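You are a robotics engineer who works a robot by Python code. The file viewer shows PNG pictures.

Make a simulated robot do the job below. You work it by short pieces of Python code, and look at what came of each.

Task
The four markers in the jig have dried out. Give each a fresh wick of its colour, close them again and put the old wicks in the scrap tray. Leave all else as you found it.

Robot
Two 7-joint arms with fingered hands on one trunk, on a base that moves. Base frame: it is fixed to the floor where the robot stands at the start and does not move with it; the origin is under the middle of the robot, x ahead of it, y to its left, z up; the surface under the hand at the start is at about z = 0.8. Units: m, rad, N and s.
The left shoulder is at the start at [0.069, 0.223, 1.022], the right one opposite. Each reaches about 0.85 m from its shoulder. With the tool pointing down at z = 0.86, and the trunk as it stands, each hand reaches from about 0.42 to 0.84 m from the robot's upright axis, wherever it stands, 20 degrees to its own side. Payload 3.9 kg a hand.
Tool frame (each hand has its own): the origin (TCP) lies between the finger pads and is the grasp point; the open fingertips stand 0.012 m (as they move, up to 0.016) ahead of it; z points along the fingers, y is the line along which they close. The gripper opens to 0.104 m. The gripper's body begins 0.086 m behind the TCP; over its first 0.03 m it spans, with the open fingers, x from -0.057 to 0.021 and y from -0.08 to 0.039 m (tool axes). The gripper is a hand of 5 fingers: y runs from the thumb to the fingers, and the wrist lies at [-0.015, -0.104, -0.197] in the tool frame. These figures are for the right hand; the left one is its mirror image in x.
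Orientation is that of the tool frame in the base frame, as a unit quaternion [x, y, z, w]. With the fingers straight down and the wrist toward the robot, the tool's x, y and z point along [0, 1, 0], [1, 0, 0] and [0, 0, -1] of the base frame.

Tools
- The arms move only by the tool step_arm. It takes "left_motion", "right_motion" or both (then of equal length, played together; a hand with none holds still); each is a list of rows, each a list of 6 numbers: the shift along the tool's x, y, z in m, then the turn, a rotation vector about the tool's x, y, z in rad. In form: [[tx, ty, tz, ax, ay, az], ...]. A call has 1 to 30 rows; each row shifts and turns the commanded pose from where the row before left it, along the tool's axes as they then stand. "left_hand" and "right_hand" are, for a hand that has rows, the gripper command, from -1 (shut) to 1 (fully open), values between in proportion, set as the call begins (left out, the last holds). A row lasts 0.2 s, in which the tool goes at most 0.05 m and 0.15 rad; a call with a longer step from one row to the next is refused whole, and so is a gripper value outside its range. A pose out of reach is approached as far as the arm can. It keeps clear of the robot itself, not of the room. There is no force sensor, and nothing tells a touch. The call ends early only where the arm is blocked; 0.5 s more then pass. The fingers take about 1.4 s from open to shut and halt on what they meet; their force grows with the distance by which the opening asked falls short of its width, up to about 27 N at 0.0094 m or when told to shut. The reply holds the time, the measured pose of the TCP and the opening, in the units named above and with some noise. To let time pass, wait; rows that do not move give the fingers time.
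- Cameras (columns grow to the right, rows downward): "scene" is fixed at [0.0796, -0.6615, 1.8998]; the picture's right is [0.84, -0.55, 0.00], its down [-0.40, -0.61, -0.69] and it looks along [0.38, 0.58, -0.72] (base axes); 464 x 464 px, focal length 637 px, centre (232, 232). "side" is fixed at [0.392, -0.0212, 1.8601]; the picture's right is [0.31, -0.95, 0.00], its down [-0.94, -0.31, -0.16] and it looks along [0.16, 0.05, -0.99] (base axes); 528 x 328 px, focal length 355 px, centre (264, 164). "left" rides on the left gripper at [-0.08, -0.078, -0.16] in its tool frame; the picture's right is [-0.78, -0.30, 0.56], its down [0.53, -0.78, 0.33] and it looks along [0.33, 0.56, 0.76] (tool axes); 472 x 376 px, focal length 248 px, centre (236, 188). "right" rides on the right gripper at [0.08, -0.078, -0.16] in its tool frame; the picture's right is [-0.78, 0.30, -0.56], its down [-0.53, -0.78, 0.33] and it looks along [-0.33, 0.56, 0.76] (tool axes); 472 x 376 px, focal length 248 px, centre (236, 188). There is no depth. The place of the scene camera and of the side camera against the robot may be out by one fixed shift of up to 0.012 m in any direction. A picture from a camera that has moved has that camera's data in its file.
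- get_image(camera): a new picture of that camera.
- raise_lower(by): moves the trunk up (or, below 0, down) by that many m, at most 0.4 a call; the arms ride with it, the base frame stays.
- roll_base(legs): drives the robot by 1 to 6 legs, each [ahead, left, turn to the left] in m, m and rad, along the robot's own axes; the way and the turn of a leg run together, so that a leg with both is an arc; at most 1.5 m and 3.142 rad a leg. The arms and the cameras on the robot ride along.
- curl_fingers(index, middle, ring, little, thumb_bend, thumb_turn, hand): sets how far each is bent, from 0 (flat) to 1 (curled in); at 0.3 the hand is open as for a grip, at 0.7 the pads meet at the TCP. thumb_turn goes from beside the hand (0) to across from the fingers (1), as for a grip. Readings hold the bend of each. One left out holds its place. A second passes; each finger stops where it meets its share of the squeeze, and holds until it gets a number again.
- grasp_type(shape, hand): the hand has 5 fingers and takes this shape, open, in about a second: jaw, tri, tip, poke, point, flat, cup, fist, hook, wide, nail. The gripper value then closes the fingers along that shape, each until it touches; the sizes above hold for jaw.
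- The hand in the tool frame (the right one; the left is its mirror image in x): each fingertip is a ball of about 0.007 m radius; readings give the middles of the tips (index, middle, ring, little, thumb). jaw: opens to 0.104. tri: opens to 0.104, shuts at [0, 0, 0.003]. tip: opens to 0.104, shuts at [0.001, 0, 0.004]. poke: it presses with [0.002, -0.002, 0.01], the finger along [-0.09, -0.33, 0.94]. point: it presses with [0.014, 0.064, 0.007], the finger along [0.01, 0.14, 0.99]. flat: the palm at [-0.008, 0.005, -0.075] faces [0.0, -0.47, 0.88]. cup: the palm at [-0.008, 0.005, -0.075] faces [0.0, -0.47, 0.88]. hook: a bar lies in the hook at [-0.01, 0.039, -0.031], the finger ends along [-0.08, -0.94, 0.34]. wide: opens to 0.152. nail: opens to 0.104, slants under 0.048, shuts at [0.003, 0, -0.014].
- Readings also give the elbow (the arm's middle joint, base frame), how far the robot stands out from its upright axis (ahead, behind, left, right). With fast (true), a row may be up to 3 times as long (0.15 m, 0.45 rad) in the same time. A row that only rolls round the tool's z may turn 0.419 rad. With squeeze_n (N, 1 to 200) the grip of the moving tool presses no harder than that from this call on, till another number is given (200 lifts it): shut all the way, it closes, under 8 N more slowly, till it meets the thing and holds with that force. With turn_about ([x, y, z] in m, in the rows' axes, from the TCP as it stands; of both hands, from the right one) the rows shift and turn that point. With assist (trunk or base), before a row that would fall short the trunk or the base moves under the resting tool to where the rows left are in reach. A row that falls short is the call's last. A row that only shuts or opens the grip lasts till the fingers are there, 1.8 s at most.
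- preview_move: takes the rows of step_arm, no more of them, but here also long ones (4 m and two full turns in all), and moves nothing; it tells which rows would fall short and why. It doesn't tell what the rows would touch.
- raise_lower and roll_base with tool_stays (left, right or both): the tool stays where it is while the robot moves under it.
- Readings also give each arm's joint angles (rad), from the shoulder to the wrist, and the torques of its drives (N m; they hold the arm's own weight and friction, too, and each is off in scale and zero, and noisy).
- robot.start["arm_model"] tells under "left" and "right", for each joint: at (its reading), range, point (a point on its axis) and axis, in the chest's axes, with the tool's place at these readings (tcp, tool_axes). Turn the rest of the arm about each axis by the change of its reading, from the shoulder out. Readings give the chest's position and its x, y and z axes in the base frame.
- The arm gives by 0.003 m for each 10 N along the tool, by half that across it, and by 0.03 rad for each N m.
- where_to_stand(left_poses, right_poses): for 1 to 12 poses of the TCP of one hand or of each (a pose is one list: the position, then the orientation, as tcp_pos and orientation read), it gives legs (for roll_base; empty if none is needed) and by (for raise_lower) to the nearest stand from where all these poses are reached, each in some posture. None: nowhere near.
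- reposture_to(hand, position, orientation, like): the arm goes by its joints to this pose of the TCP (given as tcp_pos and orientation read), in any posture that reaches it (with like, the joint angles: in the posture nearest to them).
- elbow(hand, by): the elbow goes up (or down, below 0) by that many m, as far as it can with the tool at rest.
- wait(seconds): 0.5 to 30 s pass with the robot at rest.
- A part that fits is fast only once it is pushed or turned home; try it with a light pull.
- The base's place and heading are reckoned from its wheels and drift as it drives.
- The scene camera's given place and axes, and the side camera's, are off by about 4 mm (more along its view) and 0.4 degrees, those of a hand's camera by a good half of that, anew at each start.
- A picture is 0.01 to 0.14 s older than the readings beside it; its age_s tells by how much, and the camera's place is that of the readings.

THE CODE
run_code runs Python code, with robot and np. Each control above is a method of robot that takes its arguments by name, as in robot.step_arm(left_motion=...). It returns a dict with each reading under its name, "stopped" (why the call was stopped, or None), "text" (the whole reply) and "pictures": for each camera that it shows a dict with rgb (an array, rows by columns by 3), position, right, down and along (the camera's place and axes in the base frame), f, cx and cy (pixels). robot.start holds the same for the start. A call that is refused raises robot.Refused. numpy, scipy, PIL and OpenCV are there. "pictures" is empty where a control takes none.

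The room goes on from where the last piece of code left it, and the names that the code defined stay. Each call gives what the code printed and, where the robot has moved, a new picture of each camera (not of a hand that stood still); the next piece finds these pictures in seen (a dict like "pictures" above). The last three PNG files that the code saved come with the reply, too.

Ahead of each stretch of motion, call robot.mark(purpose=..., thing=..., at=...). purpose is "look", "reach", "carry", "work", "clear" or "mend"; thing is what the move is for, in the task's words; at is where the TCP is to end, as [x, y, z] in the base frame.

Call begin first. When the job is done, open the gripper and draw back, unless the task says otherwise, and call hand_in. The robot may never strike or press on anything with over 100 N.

Request:
begin()

```text
The code runs in /workdir/runs/start0.
t: 0.0
left_tcp_pos: [0.5333, 0.2491, 1.0728]
left_orientation: [0.707, 0.707, -0.001, -0.001]
left_width: 0.1037
left_shape: jaw
left_bend: [0.3, 0.3, 0.3, 0.3, 0.3, 0.97]
left_fingertips: [[-0.0066, 0.0588, 0.0036], [0.0109, 0.0595, 0.0043], [0.0281, 0.0595, 0.0], [0.0429, 0.0574, -0.0194], [-0.0001, -0.0589, 0.0023]]
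left_joint angles: [1.792, 0.721, -0.707, 1.737, 1.138, -2.014, 0.71]
left_joint torques: [14.07, 1.08, 4.55, -0.02, -0.43, 0.41, -0.1]
left_elbow: [0.3218, 0.4312, 1.0407]
right_tcp_pos: [0.5726, -0.1494, 1.0773]
right_orientation: [0.707, 0.707, 0.0, -0.001]
right_width: 0.1036
right_shape: jaw
right_bend: [0.3, 0.3, 0.3, 0.3, 0.3, 0.97]
right_fingertips: [[0.0056, 0.058, 0.0031], [-0.0111, 0.0592, 0.0046], [-0.0285, 0.0591, 0.0003], [-0.043, 0.0567, -0.0185], [0.0002, -0.0593, 0.0016]]
right_joint angles: [2.0, 0.543, -1.045, 1.569, -1.948, 1.845, -2.265]
right_joint torques: [14.99, -0.96, 7.24, -0.65, -0.48, -0.49, 0.04]
right_elbow: [0.3466, -0.3764, 1.0932]
trunk travel left (down, up): [-0.15, 0.241]
robot x, y, heading: [-0.0032, -0.0018, 0.001]
stands out: [0.648, 0.431, 0.511, 0.456]
chest position: [0.0334, 0.0002, 1.0311]
chest axes: [[0.978, -0.0001, -0.2084], [0.0, 1.0, -0.0004], [0.2084, 0.0004, 0.978]]
at 0 s; pictures: scene, right, left, side
```

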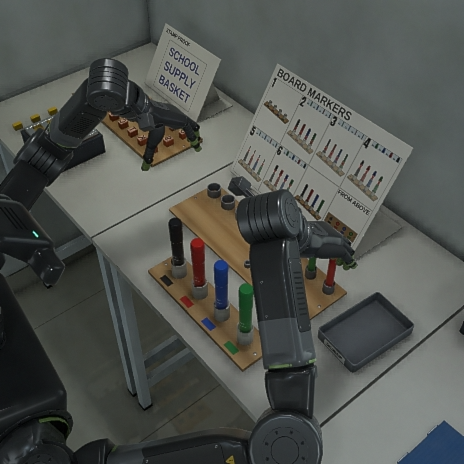

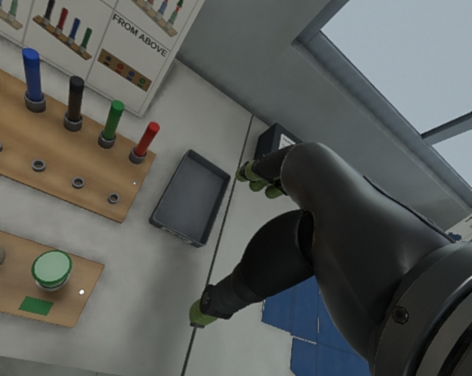

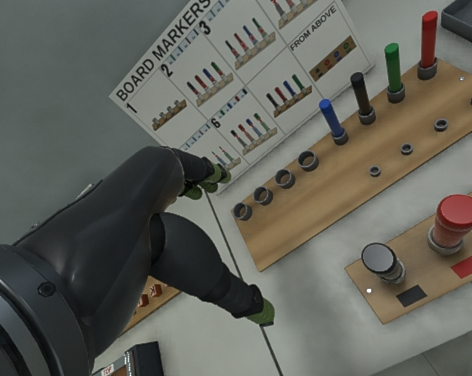

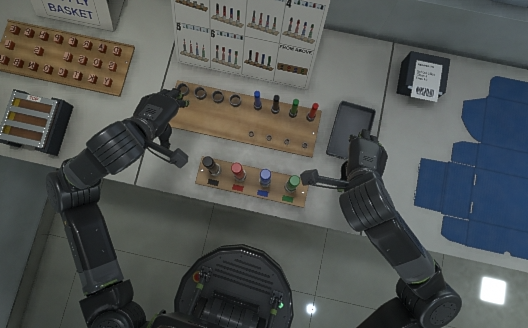

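```python
from PIL import Image
import numpy as np, json
print(robot.start.keys())
P0=robot.start['pictures']
for k,p in P0.items():
    print(k,{a:(b if a!='rgb' else b.shape) for a,b in p.items()})
def crop(p,box,s,name):
    im=Image.fromarray(np.asarray(p['rgb']).astype('uint8')).crop(box)
    im=im.resize((int(im.width*s),int(im.height*s)),Image.LANCZOS); im.save(name)
crop(P0['scene'],(225,55,425,255),5,'a.png')
crop(P0['side'],(150,0,400,220),5,'b.png')
crop(P0['left'],(100,0,472,330),3.3,'c.png')
print(robot.start['arm_model'])
```

```text
dict_keys(['stopped', 'text', 't', 'left_tcp_pos', 'left_orientation', 'left_width', 'left_shape', 'left_bend', 'left_fingertips', 'left_joint angles', 'left_joint torques', 'left_elbow', 'right_tcp_pos', 'right_orientation', 'right_width', 'right_shape', 'right_bend', 'right_fingertips', 'right_joint angles', 'right_joint torques', 'right_elbow', 'trunk travel left (down, up)', 'robot x, y, heading', 'stands out', 'chest position', 'chest axes', 'pictures', 'arm_model'])
scene {'position': array([ 0.0796, -0.6615,  1.8998]), 'right': array([ 0.8366, -0.5479,  0.    ]), 'down': array([-0.397 , -0.6061, -0.6892]), 'along': array([ 0.3776,  0.5766, -0.7245]), 'f': 637.4, 'cx': 232.0, 'cy': 232.0, 'age_s': 0.053, 'rgb': (464, 464, 3)}
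right {'position': array([ 0.4942, -0.0676,  1.2364]), 'right': array([ 0.2962, -0.7764,  0.5564]), 'down': array([-0.7773, -0.5344, -0.3319]), 'along': array([ 0.555 , -0.3341, -0.7618]), 'f': 248.4, 'cx': 236.0, 'cy': 188.0, 'age_s': 0.013, 'rgb': (376, 472, 3)}
left {'position': array([0.4575, 0.1695, 1.2333]), 'right': array([-0.2973, -0.7752, -0.5574]), 'down': array([-0.777 ,  0.5357, -0.3306]), 'along': array([ 0.5549,  0.3348, -0.7616]), 'f': 248.4, 'cx': 236.0, 'cy': 188.0, 'age_s': 0.036, 'rgb': (376, 472, 3)}
side {'position': array([ 0.392 , -0.0212,  1.8601]), 'right': array([ 0.3128, -0.9498,  0.    ]), 'down': array([-0.9368, -0.3085, -0.1649]), 'along': array([ 0.1566,  0.0516, -0.9863]), 'f': 355.1, 'cx': 264.0, 'cy': 164.0, 'age_s': 0.05, 'rgb': (328, 528, 3)}
{'left': {'at': [1.79245, 0.72169, -0.70616, 1.73643, 1.13848, -2.01341, 0.7107], 'range': [[-1.15192, 2.96706], [-0.40143, 2.56563], [-2.56563, 2.56563], [0.03491, 2.51327], [-2.86234, 2.86234], [-2.00713, 2.00713], [-3.00197, 3.00197]], 'point': [[0.0371, 0.1531, 0.0003], [0.0371, 0.2226, 0.0003], [0.109, 0.2875, 0.0167], [0.2818, 0.4293, 0.0719], [0.3091, 0.3836, 0.1551], [0.3347, 0.2624, 0.3192], [0.3763, 0.2624, 0.2832]], 'axis': [[0.0001, -1.0, -0.0004], [-0.2226, -0.0004, 0.9749], [-0.7318, -0.6606, -0.1674], [0.6345, -0.5709, -0.521], [-0.1246, 0.5897, -0.7979], [-0.4268, -0.7578, -0.4935], [-0.756, -0.0004, 0.6546]], 'slides': [False, False, False, False, False, False, False], 'tcp': [0.4782, 0.2475, 0.1483], 'tool_axes': [[-0.0002, 1.0, 0.0004], [0.9777, 0.0001, 0.2099], [0.2099, 0.0004, -0.9777]]}, 'right': {'at': [2.00032, 0.54245, -1.0458, 1.56818, -1.94744, 1.84569, -2.26491], 'range': [[-1.15192, 2.96706], [-0.40143, 2.56563], [-2.56563, 2.56563], [0.03491, 2.51327], [-2.86234, 2.86234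], [-2.00713, 2.00713], [-3.00197, 3.00197]], 'point': [[0.0371, -0.154, 0.0001], [0.0371, -0.2235, 0.0001], [0.1136, -0.2742, 0.0354], [0.2958, -0.3778, 0.1304], [0.3305, -0.3166, 0.1998], [0.3711, -0.1645, 0.3322], [0.4127, -0.1645, 0.2962]], 'axis': [[0.0001, -1.0, -0.0004], [0.4189, 0.0004, -0.908], [0.7777, -0.5163, 0.3586], [-0.5974, -0.4296, 0.6771], [0.1975, 0.7395, 0.6435], [-0.503, 0.6399, -0.581], [0.7562, 0.0004, -0.6544]], 'slides': [False, False, False, False, False, False, False], 'tcp': [0.5146, -0.1495, 0.1613], 'tool_axes': [[-0.0001, 1.0, 0.0005], [0.9777, 0.0, 0.2101], [0.2101, 0.0005, -0.9777]]}}
at 0 s; pictures: a.png, b.png, c.png
```

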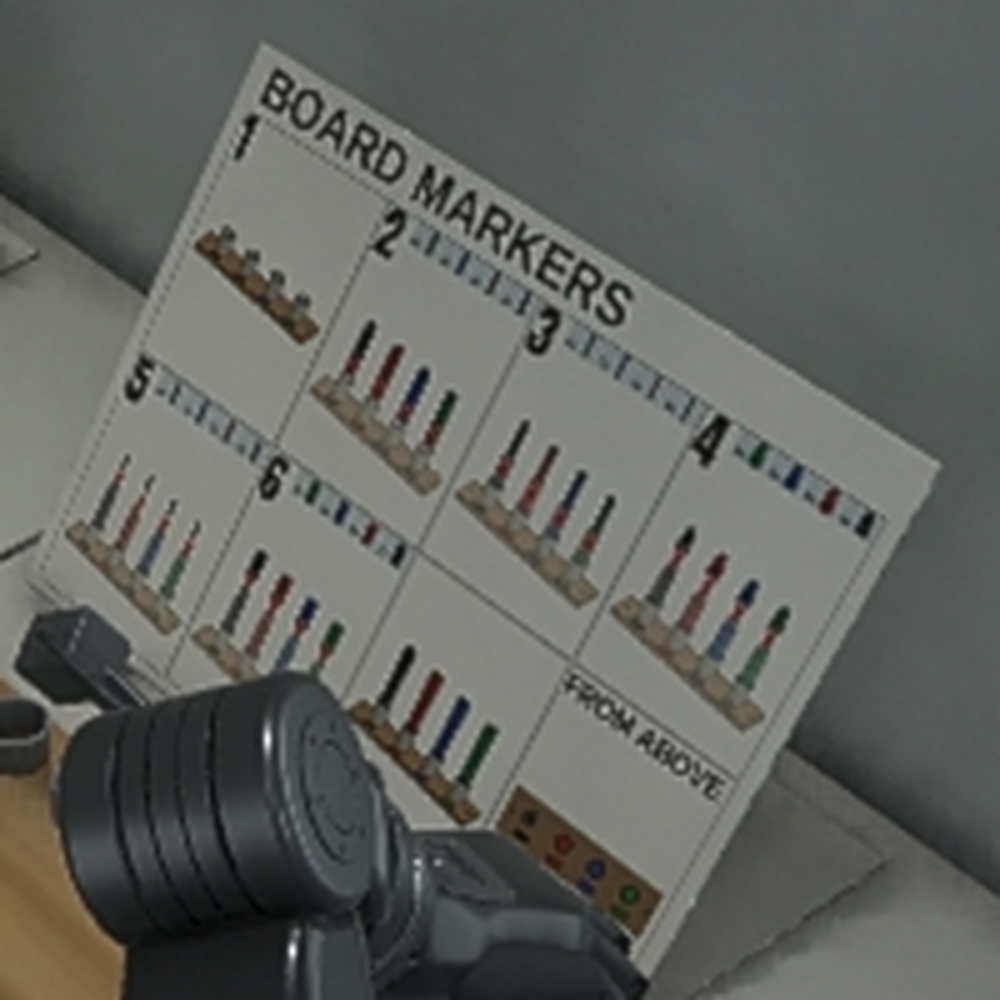

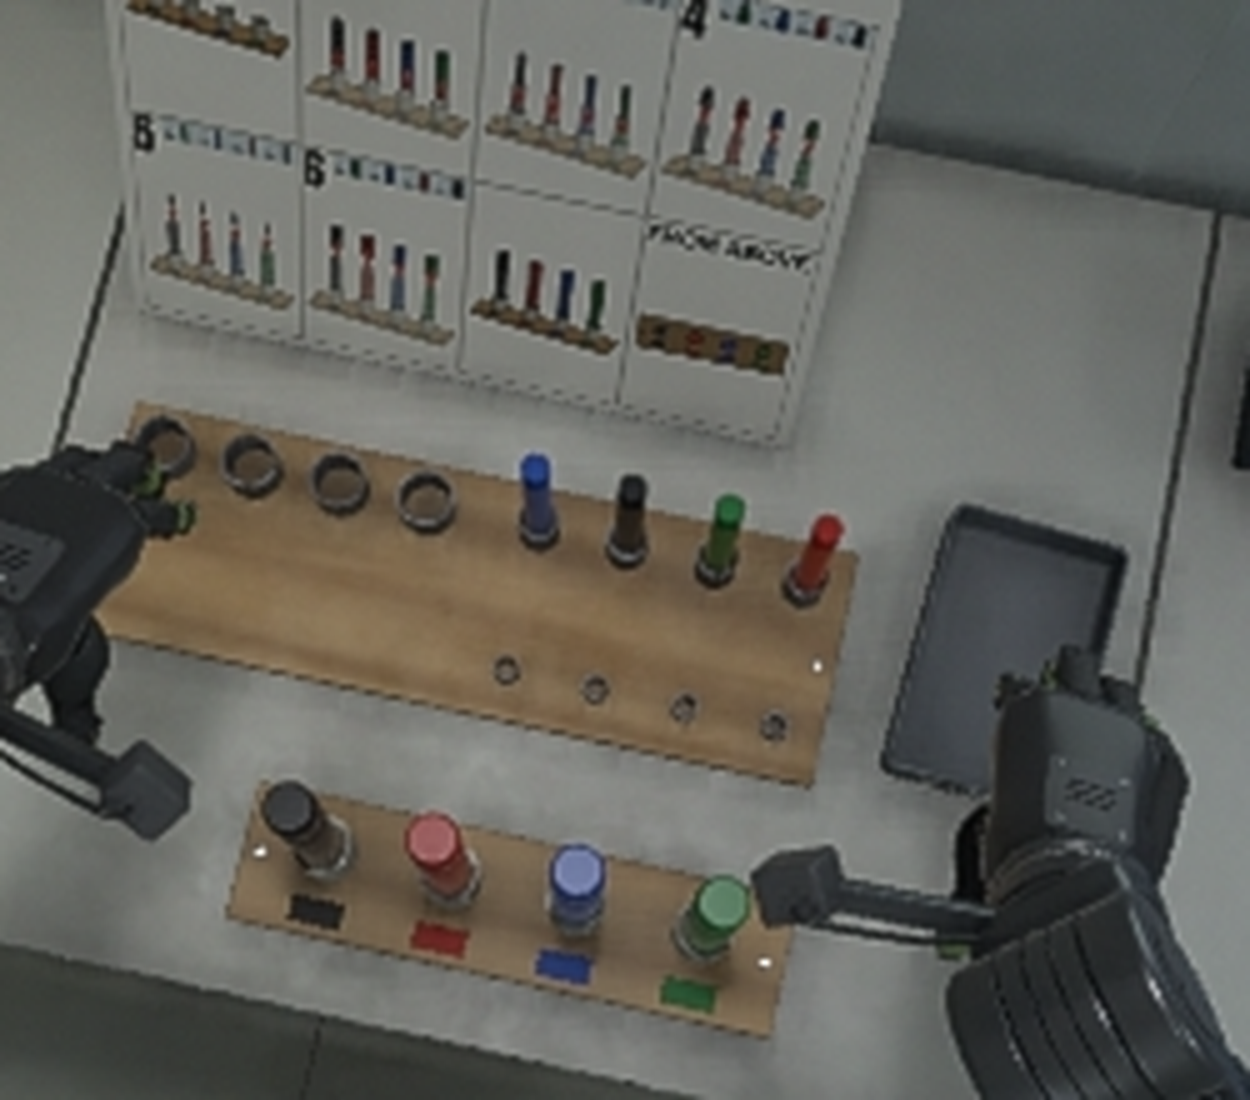

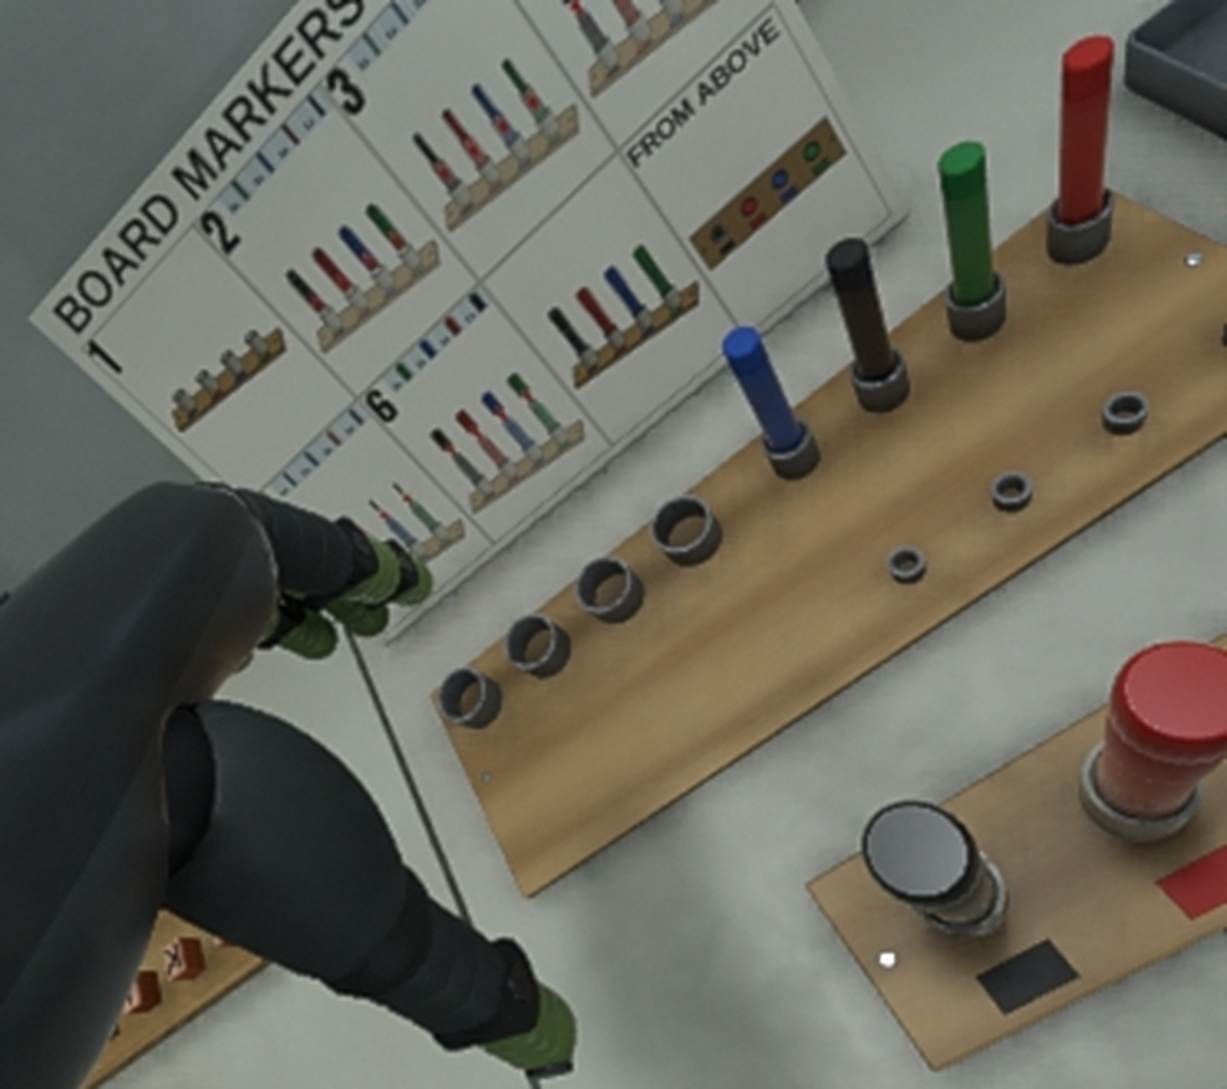

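```python
import cv2
def avg(cam,n=8):
    ims=[];p=None
    for i in range(n):
        r=robot.get_image(camera=cam); p=r['pictures'][cam]; ims.append(np.asarray(p['rgb']).astype(float))
    q=dict(p); q['rgb']=np.mean(ims,0); q['std']=np.std(ims,0).mean(); return q
A={c:avg(c,10) for c in ['scene','side','left','right']}
for c in A: print(c,A[c]['std'],A[c]['position'])
def crop(p,box,s,name,g=1.0):
    a=np.clip(np.asarray(p['rgb']).astype(float)*g,0,255).astype('uint8')
    im=Image.fromarray(a).crop(box)
    im=im.resize((int(im.width*s),int(im.height*s)),Image.BICUBIC); im.save(name)
# rectify card in scene
src=np.float32([[225+263/5,55+43/5],[225+940/5,55+465/5],[225+590/5,55+1080/5],[225+25/5,55+578/5]])
dst=np.float32([[0,0],[1400,0],[1400,1000],[0,1000]])
H=cv2.getPerspectiveTransform(src-0.5,dst)
Image.fromarray(np.clip(cv2.warpPerspective(A['scene']['rgb']*1.5,H,(1400,1000),flags=cv2.INTER_CUBIC),0,255).astype('uint8')).save('a.png')
crop(A['scene'],(135,170,365,385),5,'b.png',1.4)
crop(A['right'],(0,0,260,340),4,'c.png',1.4)
```

```text
scene 0.7059340337971828 [ 0.0796 -0.6615  1.8998]
side 0.7059129518537419 [ 0.392  -0.0212  1.8601]
left 3.897732986270083 [0.4575 0.1695 1.2333]
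right 3.6750650095576756 [ 0.4942 -0.0676  1.2364]
at 0 s; pictures: a.png, b.png, c.png
```

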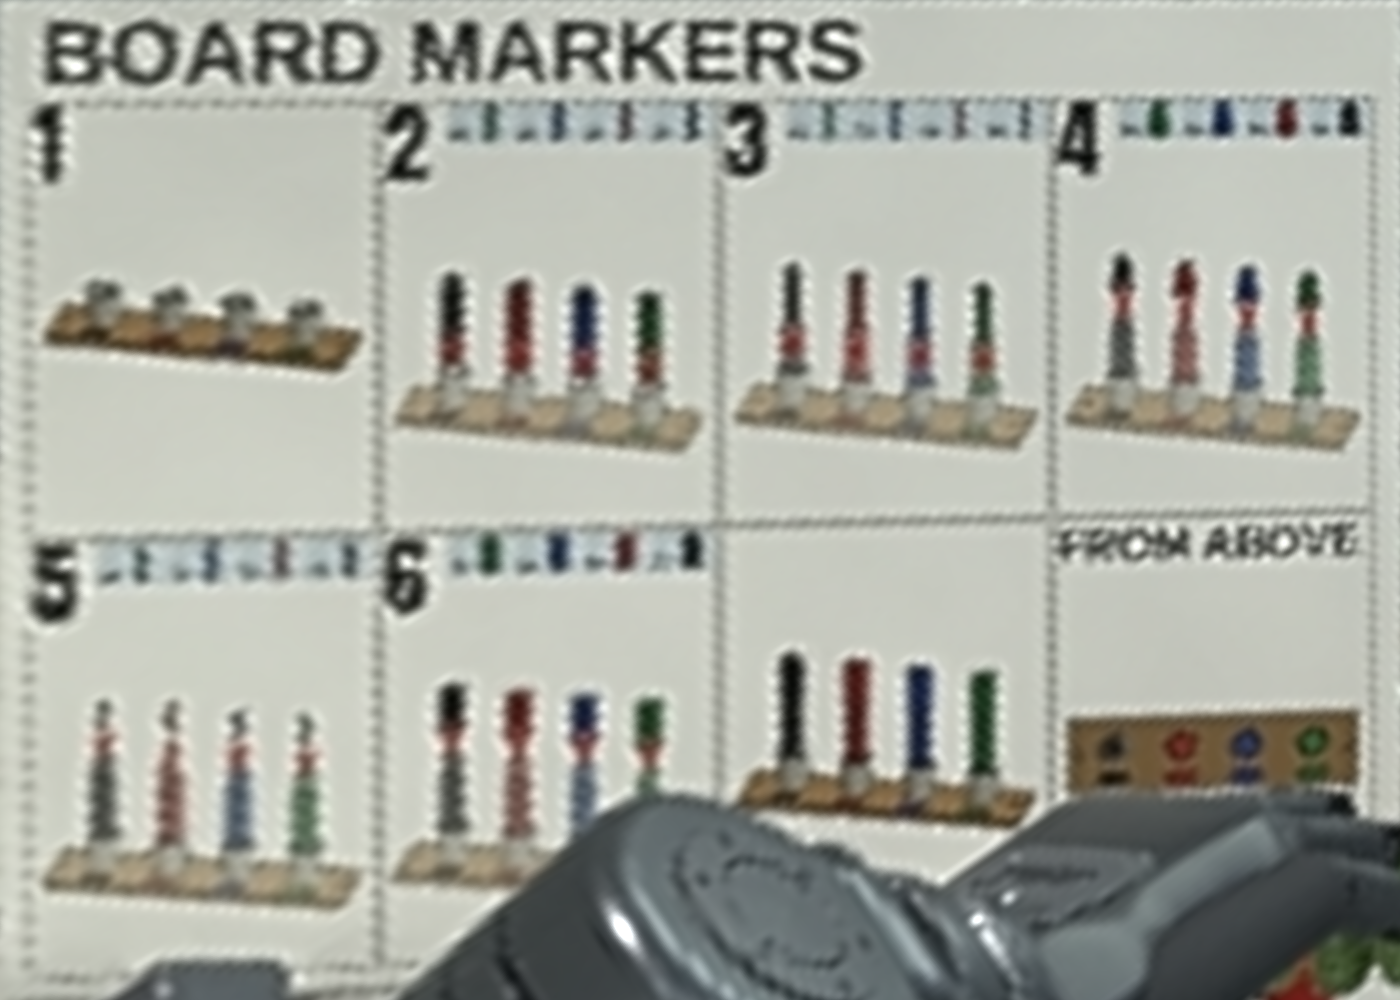

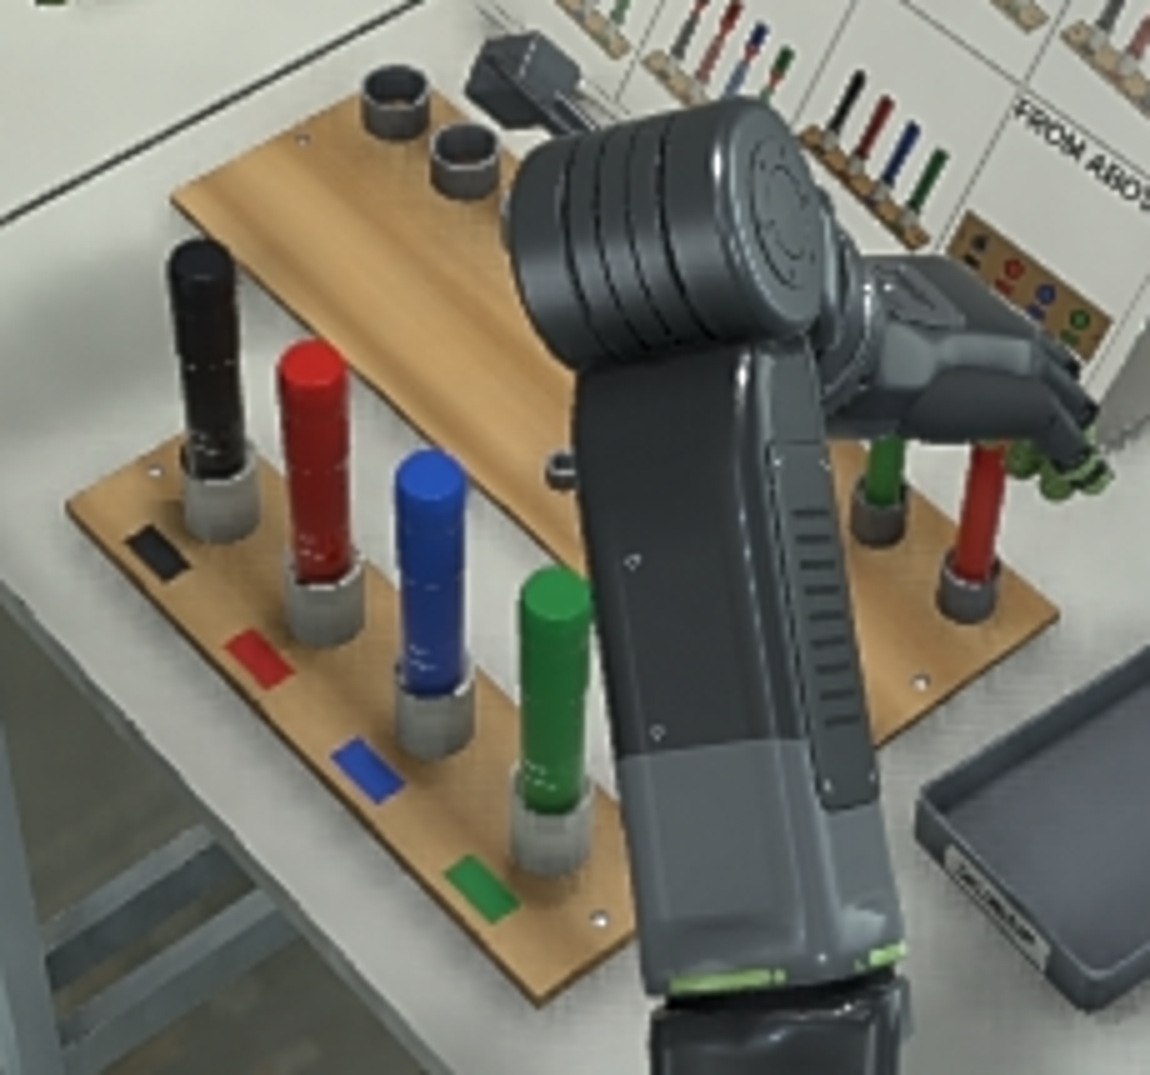

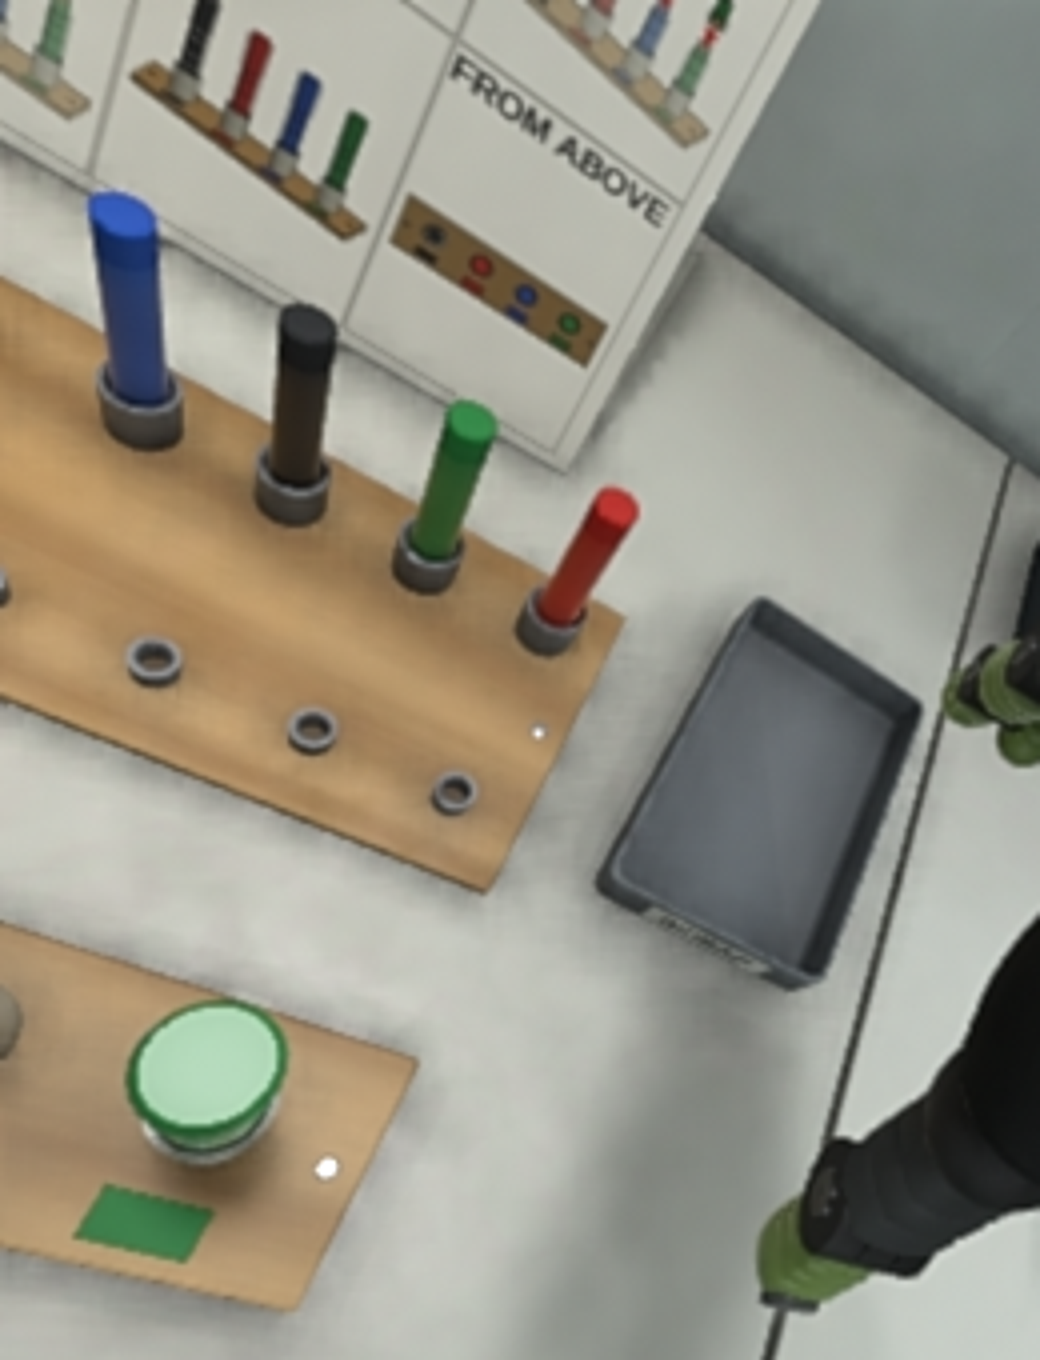

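```python
from scipy.spatial.transform import Rotation as Rot
from scipy.optimize import least_squares
np.set_printoptions(precision=4,suppress=True,linewidth=160)
def ray(p,u,v):
    d=p['along']+p['right']*(u-p['cx'])/p['f']+p['down']*(v-p['cy'])/p['f']
    return np.array(p['position'],float),d/np.linalg.norm(d)
def proj(p,X):
    d=np.asarray(X,float)-p['position']; z=d@p['along']
    return np.stack([p['cx']+p['f']*(d@p['right'])/z,p['cy']+p['f']*(d@p['down'])/z],-1)
def onz(p,u,v,z):
    o,d=ray(p,u,v); return o+d*(z-o[2])/d[2]
def tri(obs):
    M=np.zeros((3,3));b=np.zeros(3)
    for p,u,v in obs:
        o,d=ray(p,u,v); Q=np.eye(3)-np.outer(d,d); M+=Q;b+=Q@o
    X=np.linalg.solve(M,b)
    return X,[np.round(proj(p,X)-[u,v],1) for p,u,v in obs]
sd=lambda u,v:('side',150+u/5,v/5)
sc=lambda u,v:('scene',135+u/5,170+v/5)
lf=lambda u,v:('left',100+u/3.3,v/3.3)
rt=lambda u,v:('right',u/4,v/4)
F={'Ktop':[sd(293,808),sc(202,262),lf(918,850)],
'Rtop':[sd(434,840),sc(312,363),lf(1178,693)],
'Btop':[sd(578,870),sc(430,475)],
'Gtop':[sd(723,903),sc(555,592),rt(207,1068)],
'jsL':[sd(260,851),sc(155,470),lf(887,959)],
'jsR':[sd(765,962),sc(599,918),rt(327,1168)],
'rsR':[sd(817,665),sc(921,682),lf(1193,260),rt(538,733)],
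'rsL':[sc(303,139),lf(487,777)],
'wB':[sd(535,467),lf(742,341),rt(122,214)],
'wK':[sd(632,488),lf(847,254),rt(307,325)],
'wG':[sd(730,508),lf(962,156),rt(470,422)],
'wR':[sd(827,529),lf(1088,54),rt(616,508)],
'L1':[sd(165,443),sc(395,88),lf(467,690)],
'L2':[sd(250,463),sc(464,146),lf(535,637)],
'L3':[sd(339,481),lf(606,581)],
'L4':[sd(427,499),lf(683,520)],
's1':[sd(506,669),lf(906,561)],
's2':[sd(595,688),lf(1011,488),rt(154,657)],
's3':[sd(684,707),lf(1125,408),rt(313,727)],
's4':[sd(774,726),rt(456,790)],
'labK':[sd(316,911),sc(158,552),lf(1028,976)],
'labG':[sd(688,993),sc(481,888),rt(144,1222)],
'rackFR':[sd(812,785),rt(485,890)],
'rackBR':[sd(858,552),sc(1058,612),rt(623,620)],
'rackFL':[sc(172,196),lf(527,893)],
'jigFR':[sd(770,1036),sc(540,998),rt(297,1308)],
'jigFL':[sd(227,913),sc(67,505),lf(937,1068)],
}
for k,o in F.items():
    X,e=tri([(A[c],u,v) for c,u,v in o]); print(k,X,e)
```

```text
Ktop [0.4944 0.1739 0.9541] [array([-3.8, -0.2]), array([3.3, 0.3]), array([7.4, 0.3])]
Rtop [0.5022 0.0985 0.9549] [array([-3.5, -0.5]), array([3.3, 0.7]), array([8.7, 0.5])]
Btop [0.505  0.016  0.9685] [array([-1.6,  1.7]), array([ 3. , -0.6])]
Gtop [ 0.5127 -0.0561  0.9678] [array([-2.5,  1.1]), array([ 2.5, -0.9]), array([4.4, 1.7])]
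jsL [0.4822 0.2174 0.7878] [array([-3. , -0.1]), array([3. , 0.1]), array([4.4, 0.9])]
jsR [ 0.51   -0.0974  0.8026] [array([-2.3,  0.9]), array([ 2.5, -0.6]), array([2.4, 1. ])]
rsR [ 0.6991 -0.0716  0.7919] [array([-2.9, -0. ]), array([ 3.1, -0.3]), array([4.8, 0.2]), array([ 1. , -0.5])]
rsL [0.6584 0.3819 0.7815] [array([ 2.2, -1.6]), array([1.4, 3. ])]
wB [0.7272 0.1175 0.9089] [array([-2.6, -0.6]), array([ 3.5, -0.6]), array([4.1, 0.2])]
wK [0.7341 0.0621 0.9061] [array([-2.5, -0.8]), array([ 3.5, -0.2]), array([4. , 0.4])]
wG [0.741  0.0059 0.9047] [array([-2.3, -0.8]), array([3.4, 0.4]), array([3.9, 0.2])]
wR [ 0.7481 -0.0507  0.9016] [array([-1.9, -0.9]), array([2.9, 0.6]), array([3. , 0.4])]
L1 [0.696  0.3474 0.8262] [array([-2.4,  0.9]), array([ 3.2, -2.2]), array([3.4, 1. ])]
L2 [0.7018 0.2942 0.8248] [array([-2.3,  0.5]), array([ 3., -2.]), array([3.6, 1.1])]
L3 [0.715  0.2407 0.8195] [array([-1.9, -1.2]), array([ 3.4, -1. ])]
L4 [0.7248 0.1865 0.8112] [array([-1.6, -1.5]), array([ 3.5, -0.4])]
s1 [0.6471 0.107  0.7761] [array([-0.6, -1.6]), array([3.2, 1. ])]
s2 [0.6437 0.0531 0.7995] [array([-2.3, -0.9]), array([3.8, 0.1]), array([4. , 0.2])]
s3 [ 0.6503 -0.0033  0.7969] [array([-2. , -0.9]), array([3.4, 0.5]), array([3.6, 0.1])]
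s4 [ 0.646  -0.0609  0.8246] [array([-1.5,  0.4]), array([ 3.2, -0. ])]
labK [0.4579 0.1718 0.7905] [array([-2.9,  0. ]), array([2.8, 0.4]), array([4.4, 0.4])]
labG [ 0.478  -0.0594  0.8029] [array([-2.3,  1. ]), array([ 2.5, -0.7]), array([3.1, 1.1])]
rackFR [ 0.6274 -0.094   0.7872] [array([-1.9,  0.1]), array([3.7, 0.4])]
rackBR [ 0.7695 -0.0769  0.7994] [array([-2.5,  1.6]), array([ 2.8, -0.9]), array([1.8, 0.5])]
rackFL [0.5865 0.3921 0.7678] [array([ 2.3, -0.7]), array([0.4, 3.2])]
jigFR [ 0.4698 -0.1136  0.7997] [array([-2.2,  0.8]), array([ 2.3, -0.4]), array([2.5, 0.9])]
jigFL [0.4393 0.2236 0.7844] [array([-2.9,  0.3]), array([2.9, 0.2]), array([3.8, 0.4])]
at 0 s; pictures: none, as the robot has not moved
```

```python
def adj(p,dp,dr):
    q=dict(p); R=Rot.from_rotvec(dr).as_matrix()
    q['position']=p['position']+dp
    for a in ['right','down','along']: q[a]=R@p[a]
    return q
names=list(F); cams=['scene','side','left','right']
groups=[['Ktop','Rtop','Btop','Gtop'],['wB','wK','wG','wR'],['L1','L2','L3','L4'],['s1','s2','s3','s4'],['jsL','jsR','labK','labG','jigFR','jigFL'],['rsR','rsL','rackFR','rackBR','rackFL']]
X0=np.array([tri([(A[c],u,v) for c,u,v in F[k]])[0] for k in names])
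def unpack(x):
    sh=x[:3]; C={}
    for i,c in enumerate(cams):
        C[c]=adj(A[c],x[3+6*i:6+6*i]+(sh if i<2 else 0),x[6+6*i:9+6*i])
    return C,x[27:].reshape(-1,3)
def res(x):
    C,X=unpack(x); r=[x[:3]/0.007]
    for i,c in enumerate(cams):
        r+= [x[3+6*i:6+6*i]/(0.004 if i<2 else 0.002),x[6+6*i:9+6*i]/(0.006 if i<2 else 0.004)]
    for k,Xk in zip(names,X):
        for c,u,v in F[k]: r.append((proj(C[c],Xk)-[u,v])/0.5)
    for g in groups:
        z=np.array([X[names.index(k),2] for k in g]); r.append((z-z.mean())/0.0005)
    return np.concatenate(r)
s=least_squares(res,np.r_[np.zeros(27),X0.ravel()],loss='soft_l1')
C,X=unpack(s.x); print(s.cost,s.x[:3]); print(s.x[3:27].reshape(4,6))
W={}
for k,Xk in zip(names,X):
    W[k]=Xk; print(k,Xk,[np.round(proj(C[c],Xk)-[u,v],1) for c,u,v in F[k]])
```

```text
17.09420775493022 [-0.0025  0.0054 -0.0022]
[[-0.0014 -0.0023  0.0006  0.0033 -0.0043 -0.0089]
 [ 0.0005  0.0063 -0.0013 -0.0001 -0.     -0.0016]
 [-0.0015 -0.004  -0.0003 -0.0006  0.0033  0.0026]
 [ 0.002   0.0021  0.0005  0.0004 -0.0005 -0.0004]]
Ktop [0.4934 0.1748 0.9642] [array([-0.7, -0.1]), array([-0.1,  0. ]), array([ 0.1, -0.2])]
Rtop [0.5015 0.1012 0.9642] [array([-0.6, -0.6]), array([-0.1, -0. ]), array([ 0.1, -0.1])]
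Btop [0.5086 0.0251 0.9643] [array([-0.1,  0. ]), array([0., 0.])]
Gtop [ 0.5152 -0.0501  0.9644] [array([0. , 0.1]), array([-0.1,  0.5]), array([-0. , -0.2])]
jsL [0.4815 0.2164 0.8015] [array([-0.1,  0.1]), array([-0., -0.]), array([ 0. , -0.1])]
jsR [ 0.5123 -0.0917  0.8016] [array([0. , 0.1]), array([0.2, 0.1]), array([-0.1, -0. ])]
rsR [ 0.6978 -0.0685  0.7969] [array([-0. , -0.1]), array([-0. ,  0.1]), array([0.1, 0.2]), array([ 0.1, -0.2])]
rsL [0.655  0.3712 0.7969] [array([-0. ,  0.1]), array([-0., -0.])]
wB [0.723  0.1196 0.9137] [array([0.1, 0.1]), array([-0.3,  0.2]), array([0.1, 0.2])]
wK [0.7282 0.0648 0.9136] [array([0. , 0.1]), array([-0., -0.]), array([ 0., -0.])]
wG [0.7339 0.0097 0.9137] [array([-0. ,  0.1]), array([0.1, 0.3]), array([ 0.3, -0.2])]
wR [ 0.7391 -0.045   0.9134] [array([-0. ,  0.1]), array([ 0.1, -0.3]), array([-0.3, -0.2])]
L1 [0.6979 0.3501 0.8266] [array([0.3, 0.3]), array([ 0.2, -0.1]), array([-0.2,  0.2])]
L2 [0.703  0.2959 0.8267] [array([0.6, 0. ]), array([ 0. , -0.1]), array([-0.1,  0.3])]
L3 [0.7088 0.2423 0.8267] [array([ 0. , -0.1]), array([0. , 0.1])]
L4 [0.7147 0.1879 0.8267] [array([-0. , -0.1]), array([0.1, 0.1])]
s1 [0.6336 0.1109 0.8106] [array([ 0. , -0.4]), array([0.1, 0.1])]
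s2 [0.6393 0.056  0.8106] [array([ 0. , -0.5]), array([ 0. , -0.1]), array([-0.1,  0.2])]
s3 [0.6449 0.001  0.8105] [array([ 0.1, -0.5]), array([ 0. , -0.1]), array([-0.2,  0.2])]
s4 [ 0.6506 -0.0545  0.8106] [array([ 0.3, -0.4]), array([-0.2,  0.1])]
labK [0.4574 0.1719 0.8017] [array([0. , 0.3]), array([-0.2,  0.7]), array([-0.2, -0.2])]
labG [ 0.4802 -0.0532  0.8016] [array([-0.2,  0.1]), array([-0. ,  0.1]), array([ 0. , -0.1])]
rackFR [ 0.6246 -0.0863  0.7969] [array([-0.4, -0.1]), array([0.1, 0.1])]
rackBR [ 0.7728 -0.0717  0.7968] [array([-0.2,  0.5]), array([ 0.1, -0.1]), array([ 0.2, -0.1])]
rackFL [0.58   0.3724 0.7968] [array([ 0.2, -0.2]), array([0.1, 0.1])]
jigFR [ 0.472  -0.1079  0.8014] [array([ 0.3, -0. ]), array([ 0.1, -0.4]), array([-0. ,  0.2])]
jigFL [0.4387 0.2213 0.8015] [array([0.1, 0.7]), array([-0. , -0.5]), array([-0. , -0.1])]
at 0 s; pictures: none, as the robot has not moved
```

```python
AM=robot.start['arm_model']
def fk(h,q,full=False):
    m=AM[h]; R=np.eye(3); t=np.zeros(3); pts=[]
    for i in range(7):
        a=np.array(m['axis'][i]); a=a/np.linalg.norm(a); p=np.array(m['point'][i])
        pts.append(R@p+t)
        Ri=Rot.from_rotvec(a*(q[i]-m['at'][i])).as_matrix()
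        t=t+R@(p-Ri@p); R=R@Ri
    T=np.array(m['tool_axes']).T
    return (R@np.array(m['tcp'])+t,R@T,pts) if full else (R@np.array(m['tcp'])+t,R@T)
CH=(np.array(robot.start['chest position']),np.array(robot.start['chest axes']).T)
for h in ['left','right']:
    p,R=fk(h,AM[h]['at']); print(CH[0]+CH[1]@p,(CH[1]@R).round(3))
R0=np.array([[0,1,0],[1,0,0],[0,0,-1.]]).T
def Rdown(yaw): return Rot.from_euler('z',yaw,degrees=True).as_matrix()@R0
def ik(h,P,R,ch,q0=None,w=0.003):
    m=AM[h]; lo,hi=np.array(m['range']).T; mid=(lo+hi)/2; half=(hi-lo)/2
    q0=np.clip(np.array(m['at'] if q0 is None else q0),lo+1e-3,hi-1e-3)
    Pc=ch[1].T@(np.array(P)-ch[0]); Rc=ch[1].T@R
    def f(q):
        p,Rq=fk(h,q); return np.r_[(p-Pc)*5,Rot.from_matrix(Rq@Rc.T).as_rotvec(),w*((q-mid)/half)**4]
    s=least_squares(f,q0,bounds=(lo,hi),max_nfev=60)
    e=np.linalg.norm(s.fun[:6]); mar=np.minimum(s.x-lo,hi-s.x)
    return s.x,e,mar
for dz in [0,0.12,0.2]:
    ch=(CH[0]+[0,0,dz],CH[1])
    for h,yaws,Ps in [('left',[0,-30,-60],[(0.493,0.175,1.03),(0.515,-0.05,1.03),(0.515,-0.05,0.92),(0.715,0.19,0.85),(0.62,0.25,0.85)]),('right',[0,30,60],[(0.493,0.175,1.05),(0.493,0.175,0.92),(0.515,-0.05,1.05),(0.723,0.12,0.905),(0.723,0.12,1.05),(0.74,-0.045,0.905)])]:
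        for y in yaws:
            o=[]
            for P in Ps:
                q,e,mar=ik(h,P,Rdown(y),ch); o.append('%.3f/%.2f(j%d)'%(e,mar.min(),mar.argmin()+1))
            print(dz,h,y,o)
# tray
for nm,(a,b) in {'BL':((960,507),(762,598)),'BR':((1127,550),(921,706)),'FL':((882,768),(598,880))}.items():
    print(nm,tri([(C['side'],*sd(*a)[1:]),(C['right'],*rt(*b)[1:])]))
for uv in [(762,598),(921,706),(598,880),(812,985)]: print(onz(C['right'],*rt(*uv)[1:],0.818))
```

```text
[0.532  0.2477 1.0764] [[-0.     1.     0.002]
 [ 1.     0.    -0.   ]
 [ 0.     0.002 -1.   ]]
[ 0.5703 -0.1493  1.0817] [[ 0.     1.     0.002]
 [ 1.    -0.     0.   ]
 [ 0.     0.002 -1.   ]]
0 left 0 ['0.000/0.43(j6)', '0.000/0.51(j6)', '0.000/0.58(j6)', '0.000/0.70(j6)', '0.000/0.48(j6)']
0 left -30 ['0.000/0.41(j6)', '0.000/0.66(j6)', '0.000/0.73(j4)', '0.000/0.81(j6)', '0.000/0.55(j6)']
0 left -60 ['0.000/0.41(j6)', '0.000/0.72(j6)', '0.000/0.78(j2)', '0.000/0.61(j4)', '0.000/0.74(j6)']
0 right 0 ['0.000/0.19(j2)', '0.000/0.21(j2)', '0.000/0.50(j6)', '0.051/0.00(j2)', '0.158/0.00(j2)', '0.000/0.51(j2)']
0 right 30 ['0.000/0.33(j2)', '0.000/0.37(j2)', '0.000/0.57(j7)', '0.041/0.00(j7)', '0.150/0.00(j7)', '0.035/0.00(j7)']
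0 right 60 ['0.000/0.16(j7)', '0.000/0.30(j7)', '0.028/0.00(j7)', '0.340/0.00(j7)', '0.424/0.00(j7)', '0.416/0.00(j7)']
0.12 left 0 ['0.000/0.35(j4)', '0.000/0.57(j6)', '0.000/0.58(j6)', '0.000/0.87(j2)', '0.000/0.70(j6)']
0.12 left -30 ['0.000/0.42(j4)', '0.000/0.72(j4)', '0.000/0.69(j4)', '0.000/0.88(j2)', '0.000/0.74(j6)']
0.12 left -60 ['0.000/0.60(j4)', '0.000/0.79(j2)', '0.000/0.78(j2)', '0.000/0.52(j4)', '0.000/0.64(j6)']
0.12 right 0 ['0.000/0.21(j2)', '0.000/0.19(j2)', '0.000/0.55(j6)', '0.041/0.00(j2)', '0.062/0.00(j2)', '0.000/0.52(j2)']
0.12 right 30 ['0.000/0.37(j2)', '0.000/0.36(j2)', '0.000/0.58(j4)', '0.027/0.00(j7)', '0.053/0.00(j7)', '0.018/0.00(j7)']
0.12 right 60 ['0.000/0.29(j7)', '0.000/0.42(j7)', '0.014/0.00(j7)', '0.315/0.00(j7)', '0.351/0.00(j7)', '0.377/0.00(j7)']
0.2 left 0 ['0.000/0.31(j4)', '0.000/0.58(j2)', '0.000/0.56(j6)', '0.000/0.78(j2)', '0.000/0.91(j6)']
0.2 left -30 ['0.000/0.38(j4)', '0.000/0.69(j4)', '0.000/0.73(j2)', '0.000/0.81(j2)', '0.000/0.91(j6)']
0.2 left -60 ['0.000/0.56(j4)', '0.000/0.79(j2)', '0.000/0.77(j2)', '0.011/0.09(j4)', '0.000/0.76(j6)']
0.2 right 0 ['0.000/0.20(j2)', '0.000/0.18(j2)', '0.000/0.52(j4)', '0.079/0.00(j2)', '0.037/0.00(j2)', '0.000/0.48(j2)']
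0.2 right 30 ['0.000/0.36(j2)', '0.000/0.34(j2)', '0.000/0.53(j4)', '0.062/0.00(j7)', '0.025/0.00(j7)', '0.034/0.00(j7)']
0.2 right 60 ['0.000/0.37(j7)', '0.000/0.41(j2)', '0.004/0.00(j7)', '0.323/0.00(j7)', '0.324/0.00(j7)', '0.367/0.00(j7)']
BL (array([ 0.8099, -0.1206,  0.827 ]), [array([-0., -0.]), array([0., 0.])])
BR (array([ 0.8189, -0.2261,  0.8178]), [array([0.1, 0.1]), array([-0.1, -0.1])])
FL (array([ 0.6413, -0.1209,  0.8251]), [array([-0.3, -0.1]), array([0.4, 0.3])])
[ 0.8168 -0.1218  0.818 ]
[ 0.8186 -0.2263  0.818 ]
[ 0.6439 -0.1211  0.818 ]
[ 0.6492 -0.2288  0.818 ]
at 0 s; pictures: none, as the robot has not moved
```

```python
def Rtray(th,psi,roll):
    return Rot.from_euler('z',psi,degrees=True).as_matrix()@Rot.from_euler('y',-th,degrees=True).as_matrix()@Rdown(roll)
LP=[(0.493,0.175,1.02),(0.493,0.175,0.92),(0.515,-0.05,1.02),(0.515,-0.05,0.92),(0.715,0.19,0.85),(0.62,0.25,0.85)]
RP=[(0.493,0.175,1.05),(0.493,0.175,0.915),(0.515,-0.05,1.05),(0.515,-0.05,0.915),(0.723,0.12,0.905),(0.723,0.12,0.96),(0.74,-0.045,0.905)]
import time
t0=time.time()
for dx,dy,dz in [(0.05,0.04,0),(0.05,0.04,0.1),(0.08,0.04,0.1),(0.05,0.09,0.1),(0.07,0.07,0.1),(0.07,0.07,0.0)]:
    ch=(CH[0]+[dx,dy,dz],CH[1]); print(dx,dy,dz)
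    for h,yaws,Ps in [('left',[-20,-45],LP),('right',[0,15,30],RP)]:
        for y in yaws:
            o=[]
            for P in Ps:
                q,e,mar=ik(h,P,Rdown(y),ch); o.append(('X' if e>2e-3 else '')+'%.2f(j%d)'%(mar.min(),mar.argmin()+1))
            print('   ',h,y,o)
ch=(CH[0]+[0.06,0.06,0.1],CH[1])
for th,psi,roll in [(55,20,0),(55,0,45),(55,0,90),(55,10,30),(45,0,60)]:
    q,e,mar=ik('right',(0.69,-0.18,0.865),Rtray(th,psi,roll),ch); print(th,psi,roll,q,e)
print(time.time()-t0)
def quat(R): return Rot.from_matrix(R).as_quat().tolist()
r=robot.where_to_stand(left_poses=[list(P)+quat(Rdown(-25)) for P in LP],right_poses=[list(P)+quat(Rdown(15)) for P in RP]); print(r['text'])
```

```text
0.05 0.04 0
    left -20 ['0.39(j4)', '0.22(j4)', '0.58(j2)', '0.58(j2)', '0.75(j6)', '0.60(j6)']
    left -45 ['0.48(j4)', '0.32(j4)', '0.66(j2)', '0.67(j4)', '0.83(j6)', '0.79(j6)']
    right 0 ['0.34(j2)', '0.32(j2)', '0.44(j6)', '0.33(j4)', '0.32(j2)', '0.29(j2)', '0.76(j2)']
    right 15 ['0.42(j2)', '0.41(j2)', '0.44(j6)', '0.32(j4)', '0.39(j2)', '0.37(j2)', '0.50(j7)']
    right 30 ['0.48(j2)', '0.49(j2)', '0.48(j6)', '0.35(j4)', '0.33(j7)', '0.26(j7)', '0.12(j7)']
0.05 0.04 0.1
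    left -20 ['0.22(j4)', '0.17(j4)', '0.58(j2)', '0.57(j2)', '0.95(j6)', '0.68(j4)']
    left -45 ['0.32(j4)', '0.27(j4)', '0.67(j4)', '0.63(j4)', '0.97(j2)', '0.74(j6)']
    right 0 ['0.33(j2)', '0.29(j2)', '0.37(j4)', '0.28(j4)', '0.33(j2)', '0.33(j2)', '0.76(j2)']
    right 15 ['0.42(j2)', '0.38(j2)', '0.36(j4)', '0.28(j4)', '0.40(j2)', '0.40(j2)', '0.61(j7)']
    right 30 ['0.49(j2)', '0.47(j2)', '0.39(j4)', '0.30(j4)', '0.41(j7)', '0.37(j7)', '0.18(j7)']
0.08 0.04 0.1
    left -20 ['0.12(j4)', '0.07(j4)', '0.57(j4)', '0.53(j4)', '0.94(j6)', '0.56(j4)']
    left -45 ['0.22(j4)', '0.16(j4)', '0.57(j4)', '0.53(j4)', '0.98(j6)', '0.70(j4)']
    right 0 ['0.32(j2)', '0.26(j2)', '0.28(j4)', '0.18(j4)', '0.39(j2)', '0.39(j2)', '0.79(j5)']
    right 15 ['0.41(j2)', '0.35(j2)', '0.27(j4)', '0.17(j4)', '0.46(j2)', '0.46(j2)', '0.72(j7)']
    right 30 ['0.48(j2)', '0.45(j2)', '0.29(j4)', '0.20(j4)', '0.51(j2)', '0.51(j2)', '0.31(j7)']
0.05 0.09 0.1
    left -20 ['0.26(j4)', '0.21(j4)', '0.43(j2)', '0.42(j2)', '0.89(j2)', '0.68(j4)']
    left -45 ['0.34(j4)', '0.29(j4)', '0.53(j2)', '0.54(j2)', '0.88(j2)', '0.80(j4)']
    right 0 ['0.48(j2)', '0.42(j2)', '0.32(j4)', '0.23(j4)', '0.49(j2)', '0.49(j2)', '0.72(j5)']
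    right 15 ['0.57(j2)', '0.53(j2)', '0.33(j4)', '0.24(j4)', '0.55(j2)', '0.55(j2)', '0.52(j7)']
    right 30 ['0.61(j4)', '0.53(j4)', '0.37(j4)', '0.28(j4)', '0.40(j7)', '0.36(j7)', '0.07(j7)']
0.07 0.07 0.1
    left -20 ['0.18(j4)', '0.12(j4)', '0.49(j2)', '0.47(j2)', '0.93(j6)', '0.59(j4)']
    left -45 ['0.26(j4)', '0.20(j4)', '0.60(j2)', '0.60(j2)', '0.97(j2)', '0.72(j4)']
    right 0 ['0.41(j2)', '0.35(j2)', '0.27(j4)', '0.18(j4)', '0.46(j2)', '0.47(j2)', '0.77(j5)']
    right 15 ['0.50(j2)', '0.45(j2)', '0.27(j4)', '0.18(j4)', '0.53(j2)', '0.53(j2)', '0.63(j7)']
    right 30 ['0.58(j2)', '0.52(j4)', '0.30(j4)', '0.21(j4)', '0.51(j7)', '0.46(j7)', '0.21(j7)']
0.07 0.07 0.0
    left -20 ['0.35(j4)', '0.18(j4)', '0.49(j2)', '0.49(j2)', '0.79(j6)', '0.55(j6)']
    left -45 ['0.42(j4)', '0.26(j4)', '0.58(j2)', '0.60(j2)', '0.84(j6)', '0.70(j4)']
    right 0 ['0.43(j2)', '0.40(j2)', '0.42(j6)', '0.23(j4)', '0.46(j2)', '0.44(j2)', '0.74(j6)']
    right 15 ['0.51(j2)', '0.49(j2)', '0.47(j4)', '0.23(j4)', '0.53(j2)', '0.51(j2)', '0.51(j7)']
    right 30 ['0.57(j2)', '0.56(j4)', '0.46(j6)', '0.26(j4)', '0.42(j7)', '0.35(j7)', '0.14(j7)']
55 20 0 [ 0.412   0.6914 -0.3437  1.7345 -2.7195  0.0729 -2.8445] 1.7594642835521645e-05
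55 0 45 [ 0.6788  0.9486 -0.7145  1.7816 -2.8623  0.1564 -3.002 ] 0.04706056925636975
55 0 90 [ 1.9582  0.9917 -2.2345  1.6955 -2.8623 -0.0823 -3.002 ] 0.03162093517522779
55 10 30 [ 0.5661  0.8826 -0.5899  1.7315 -2.8169  0.021  -2.9669] 2.187400629435265e-05
45 0 60 [ 1.452   1.0971 -1.6122  1.7503 -2.7435  0.1118 -2.863 ] 1.6607891978971162e-05
30.002934217453003
legs: [[0.15, 0.075, 0.0]]
by: 0.1
at 0 s; pictures: scene, side
```

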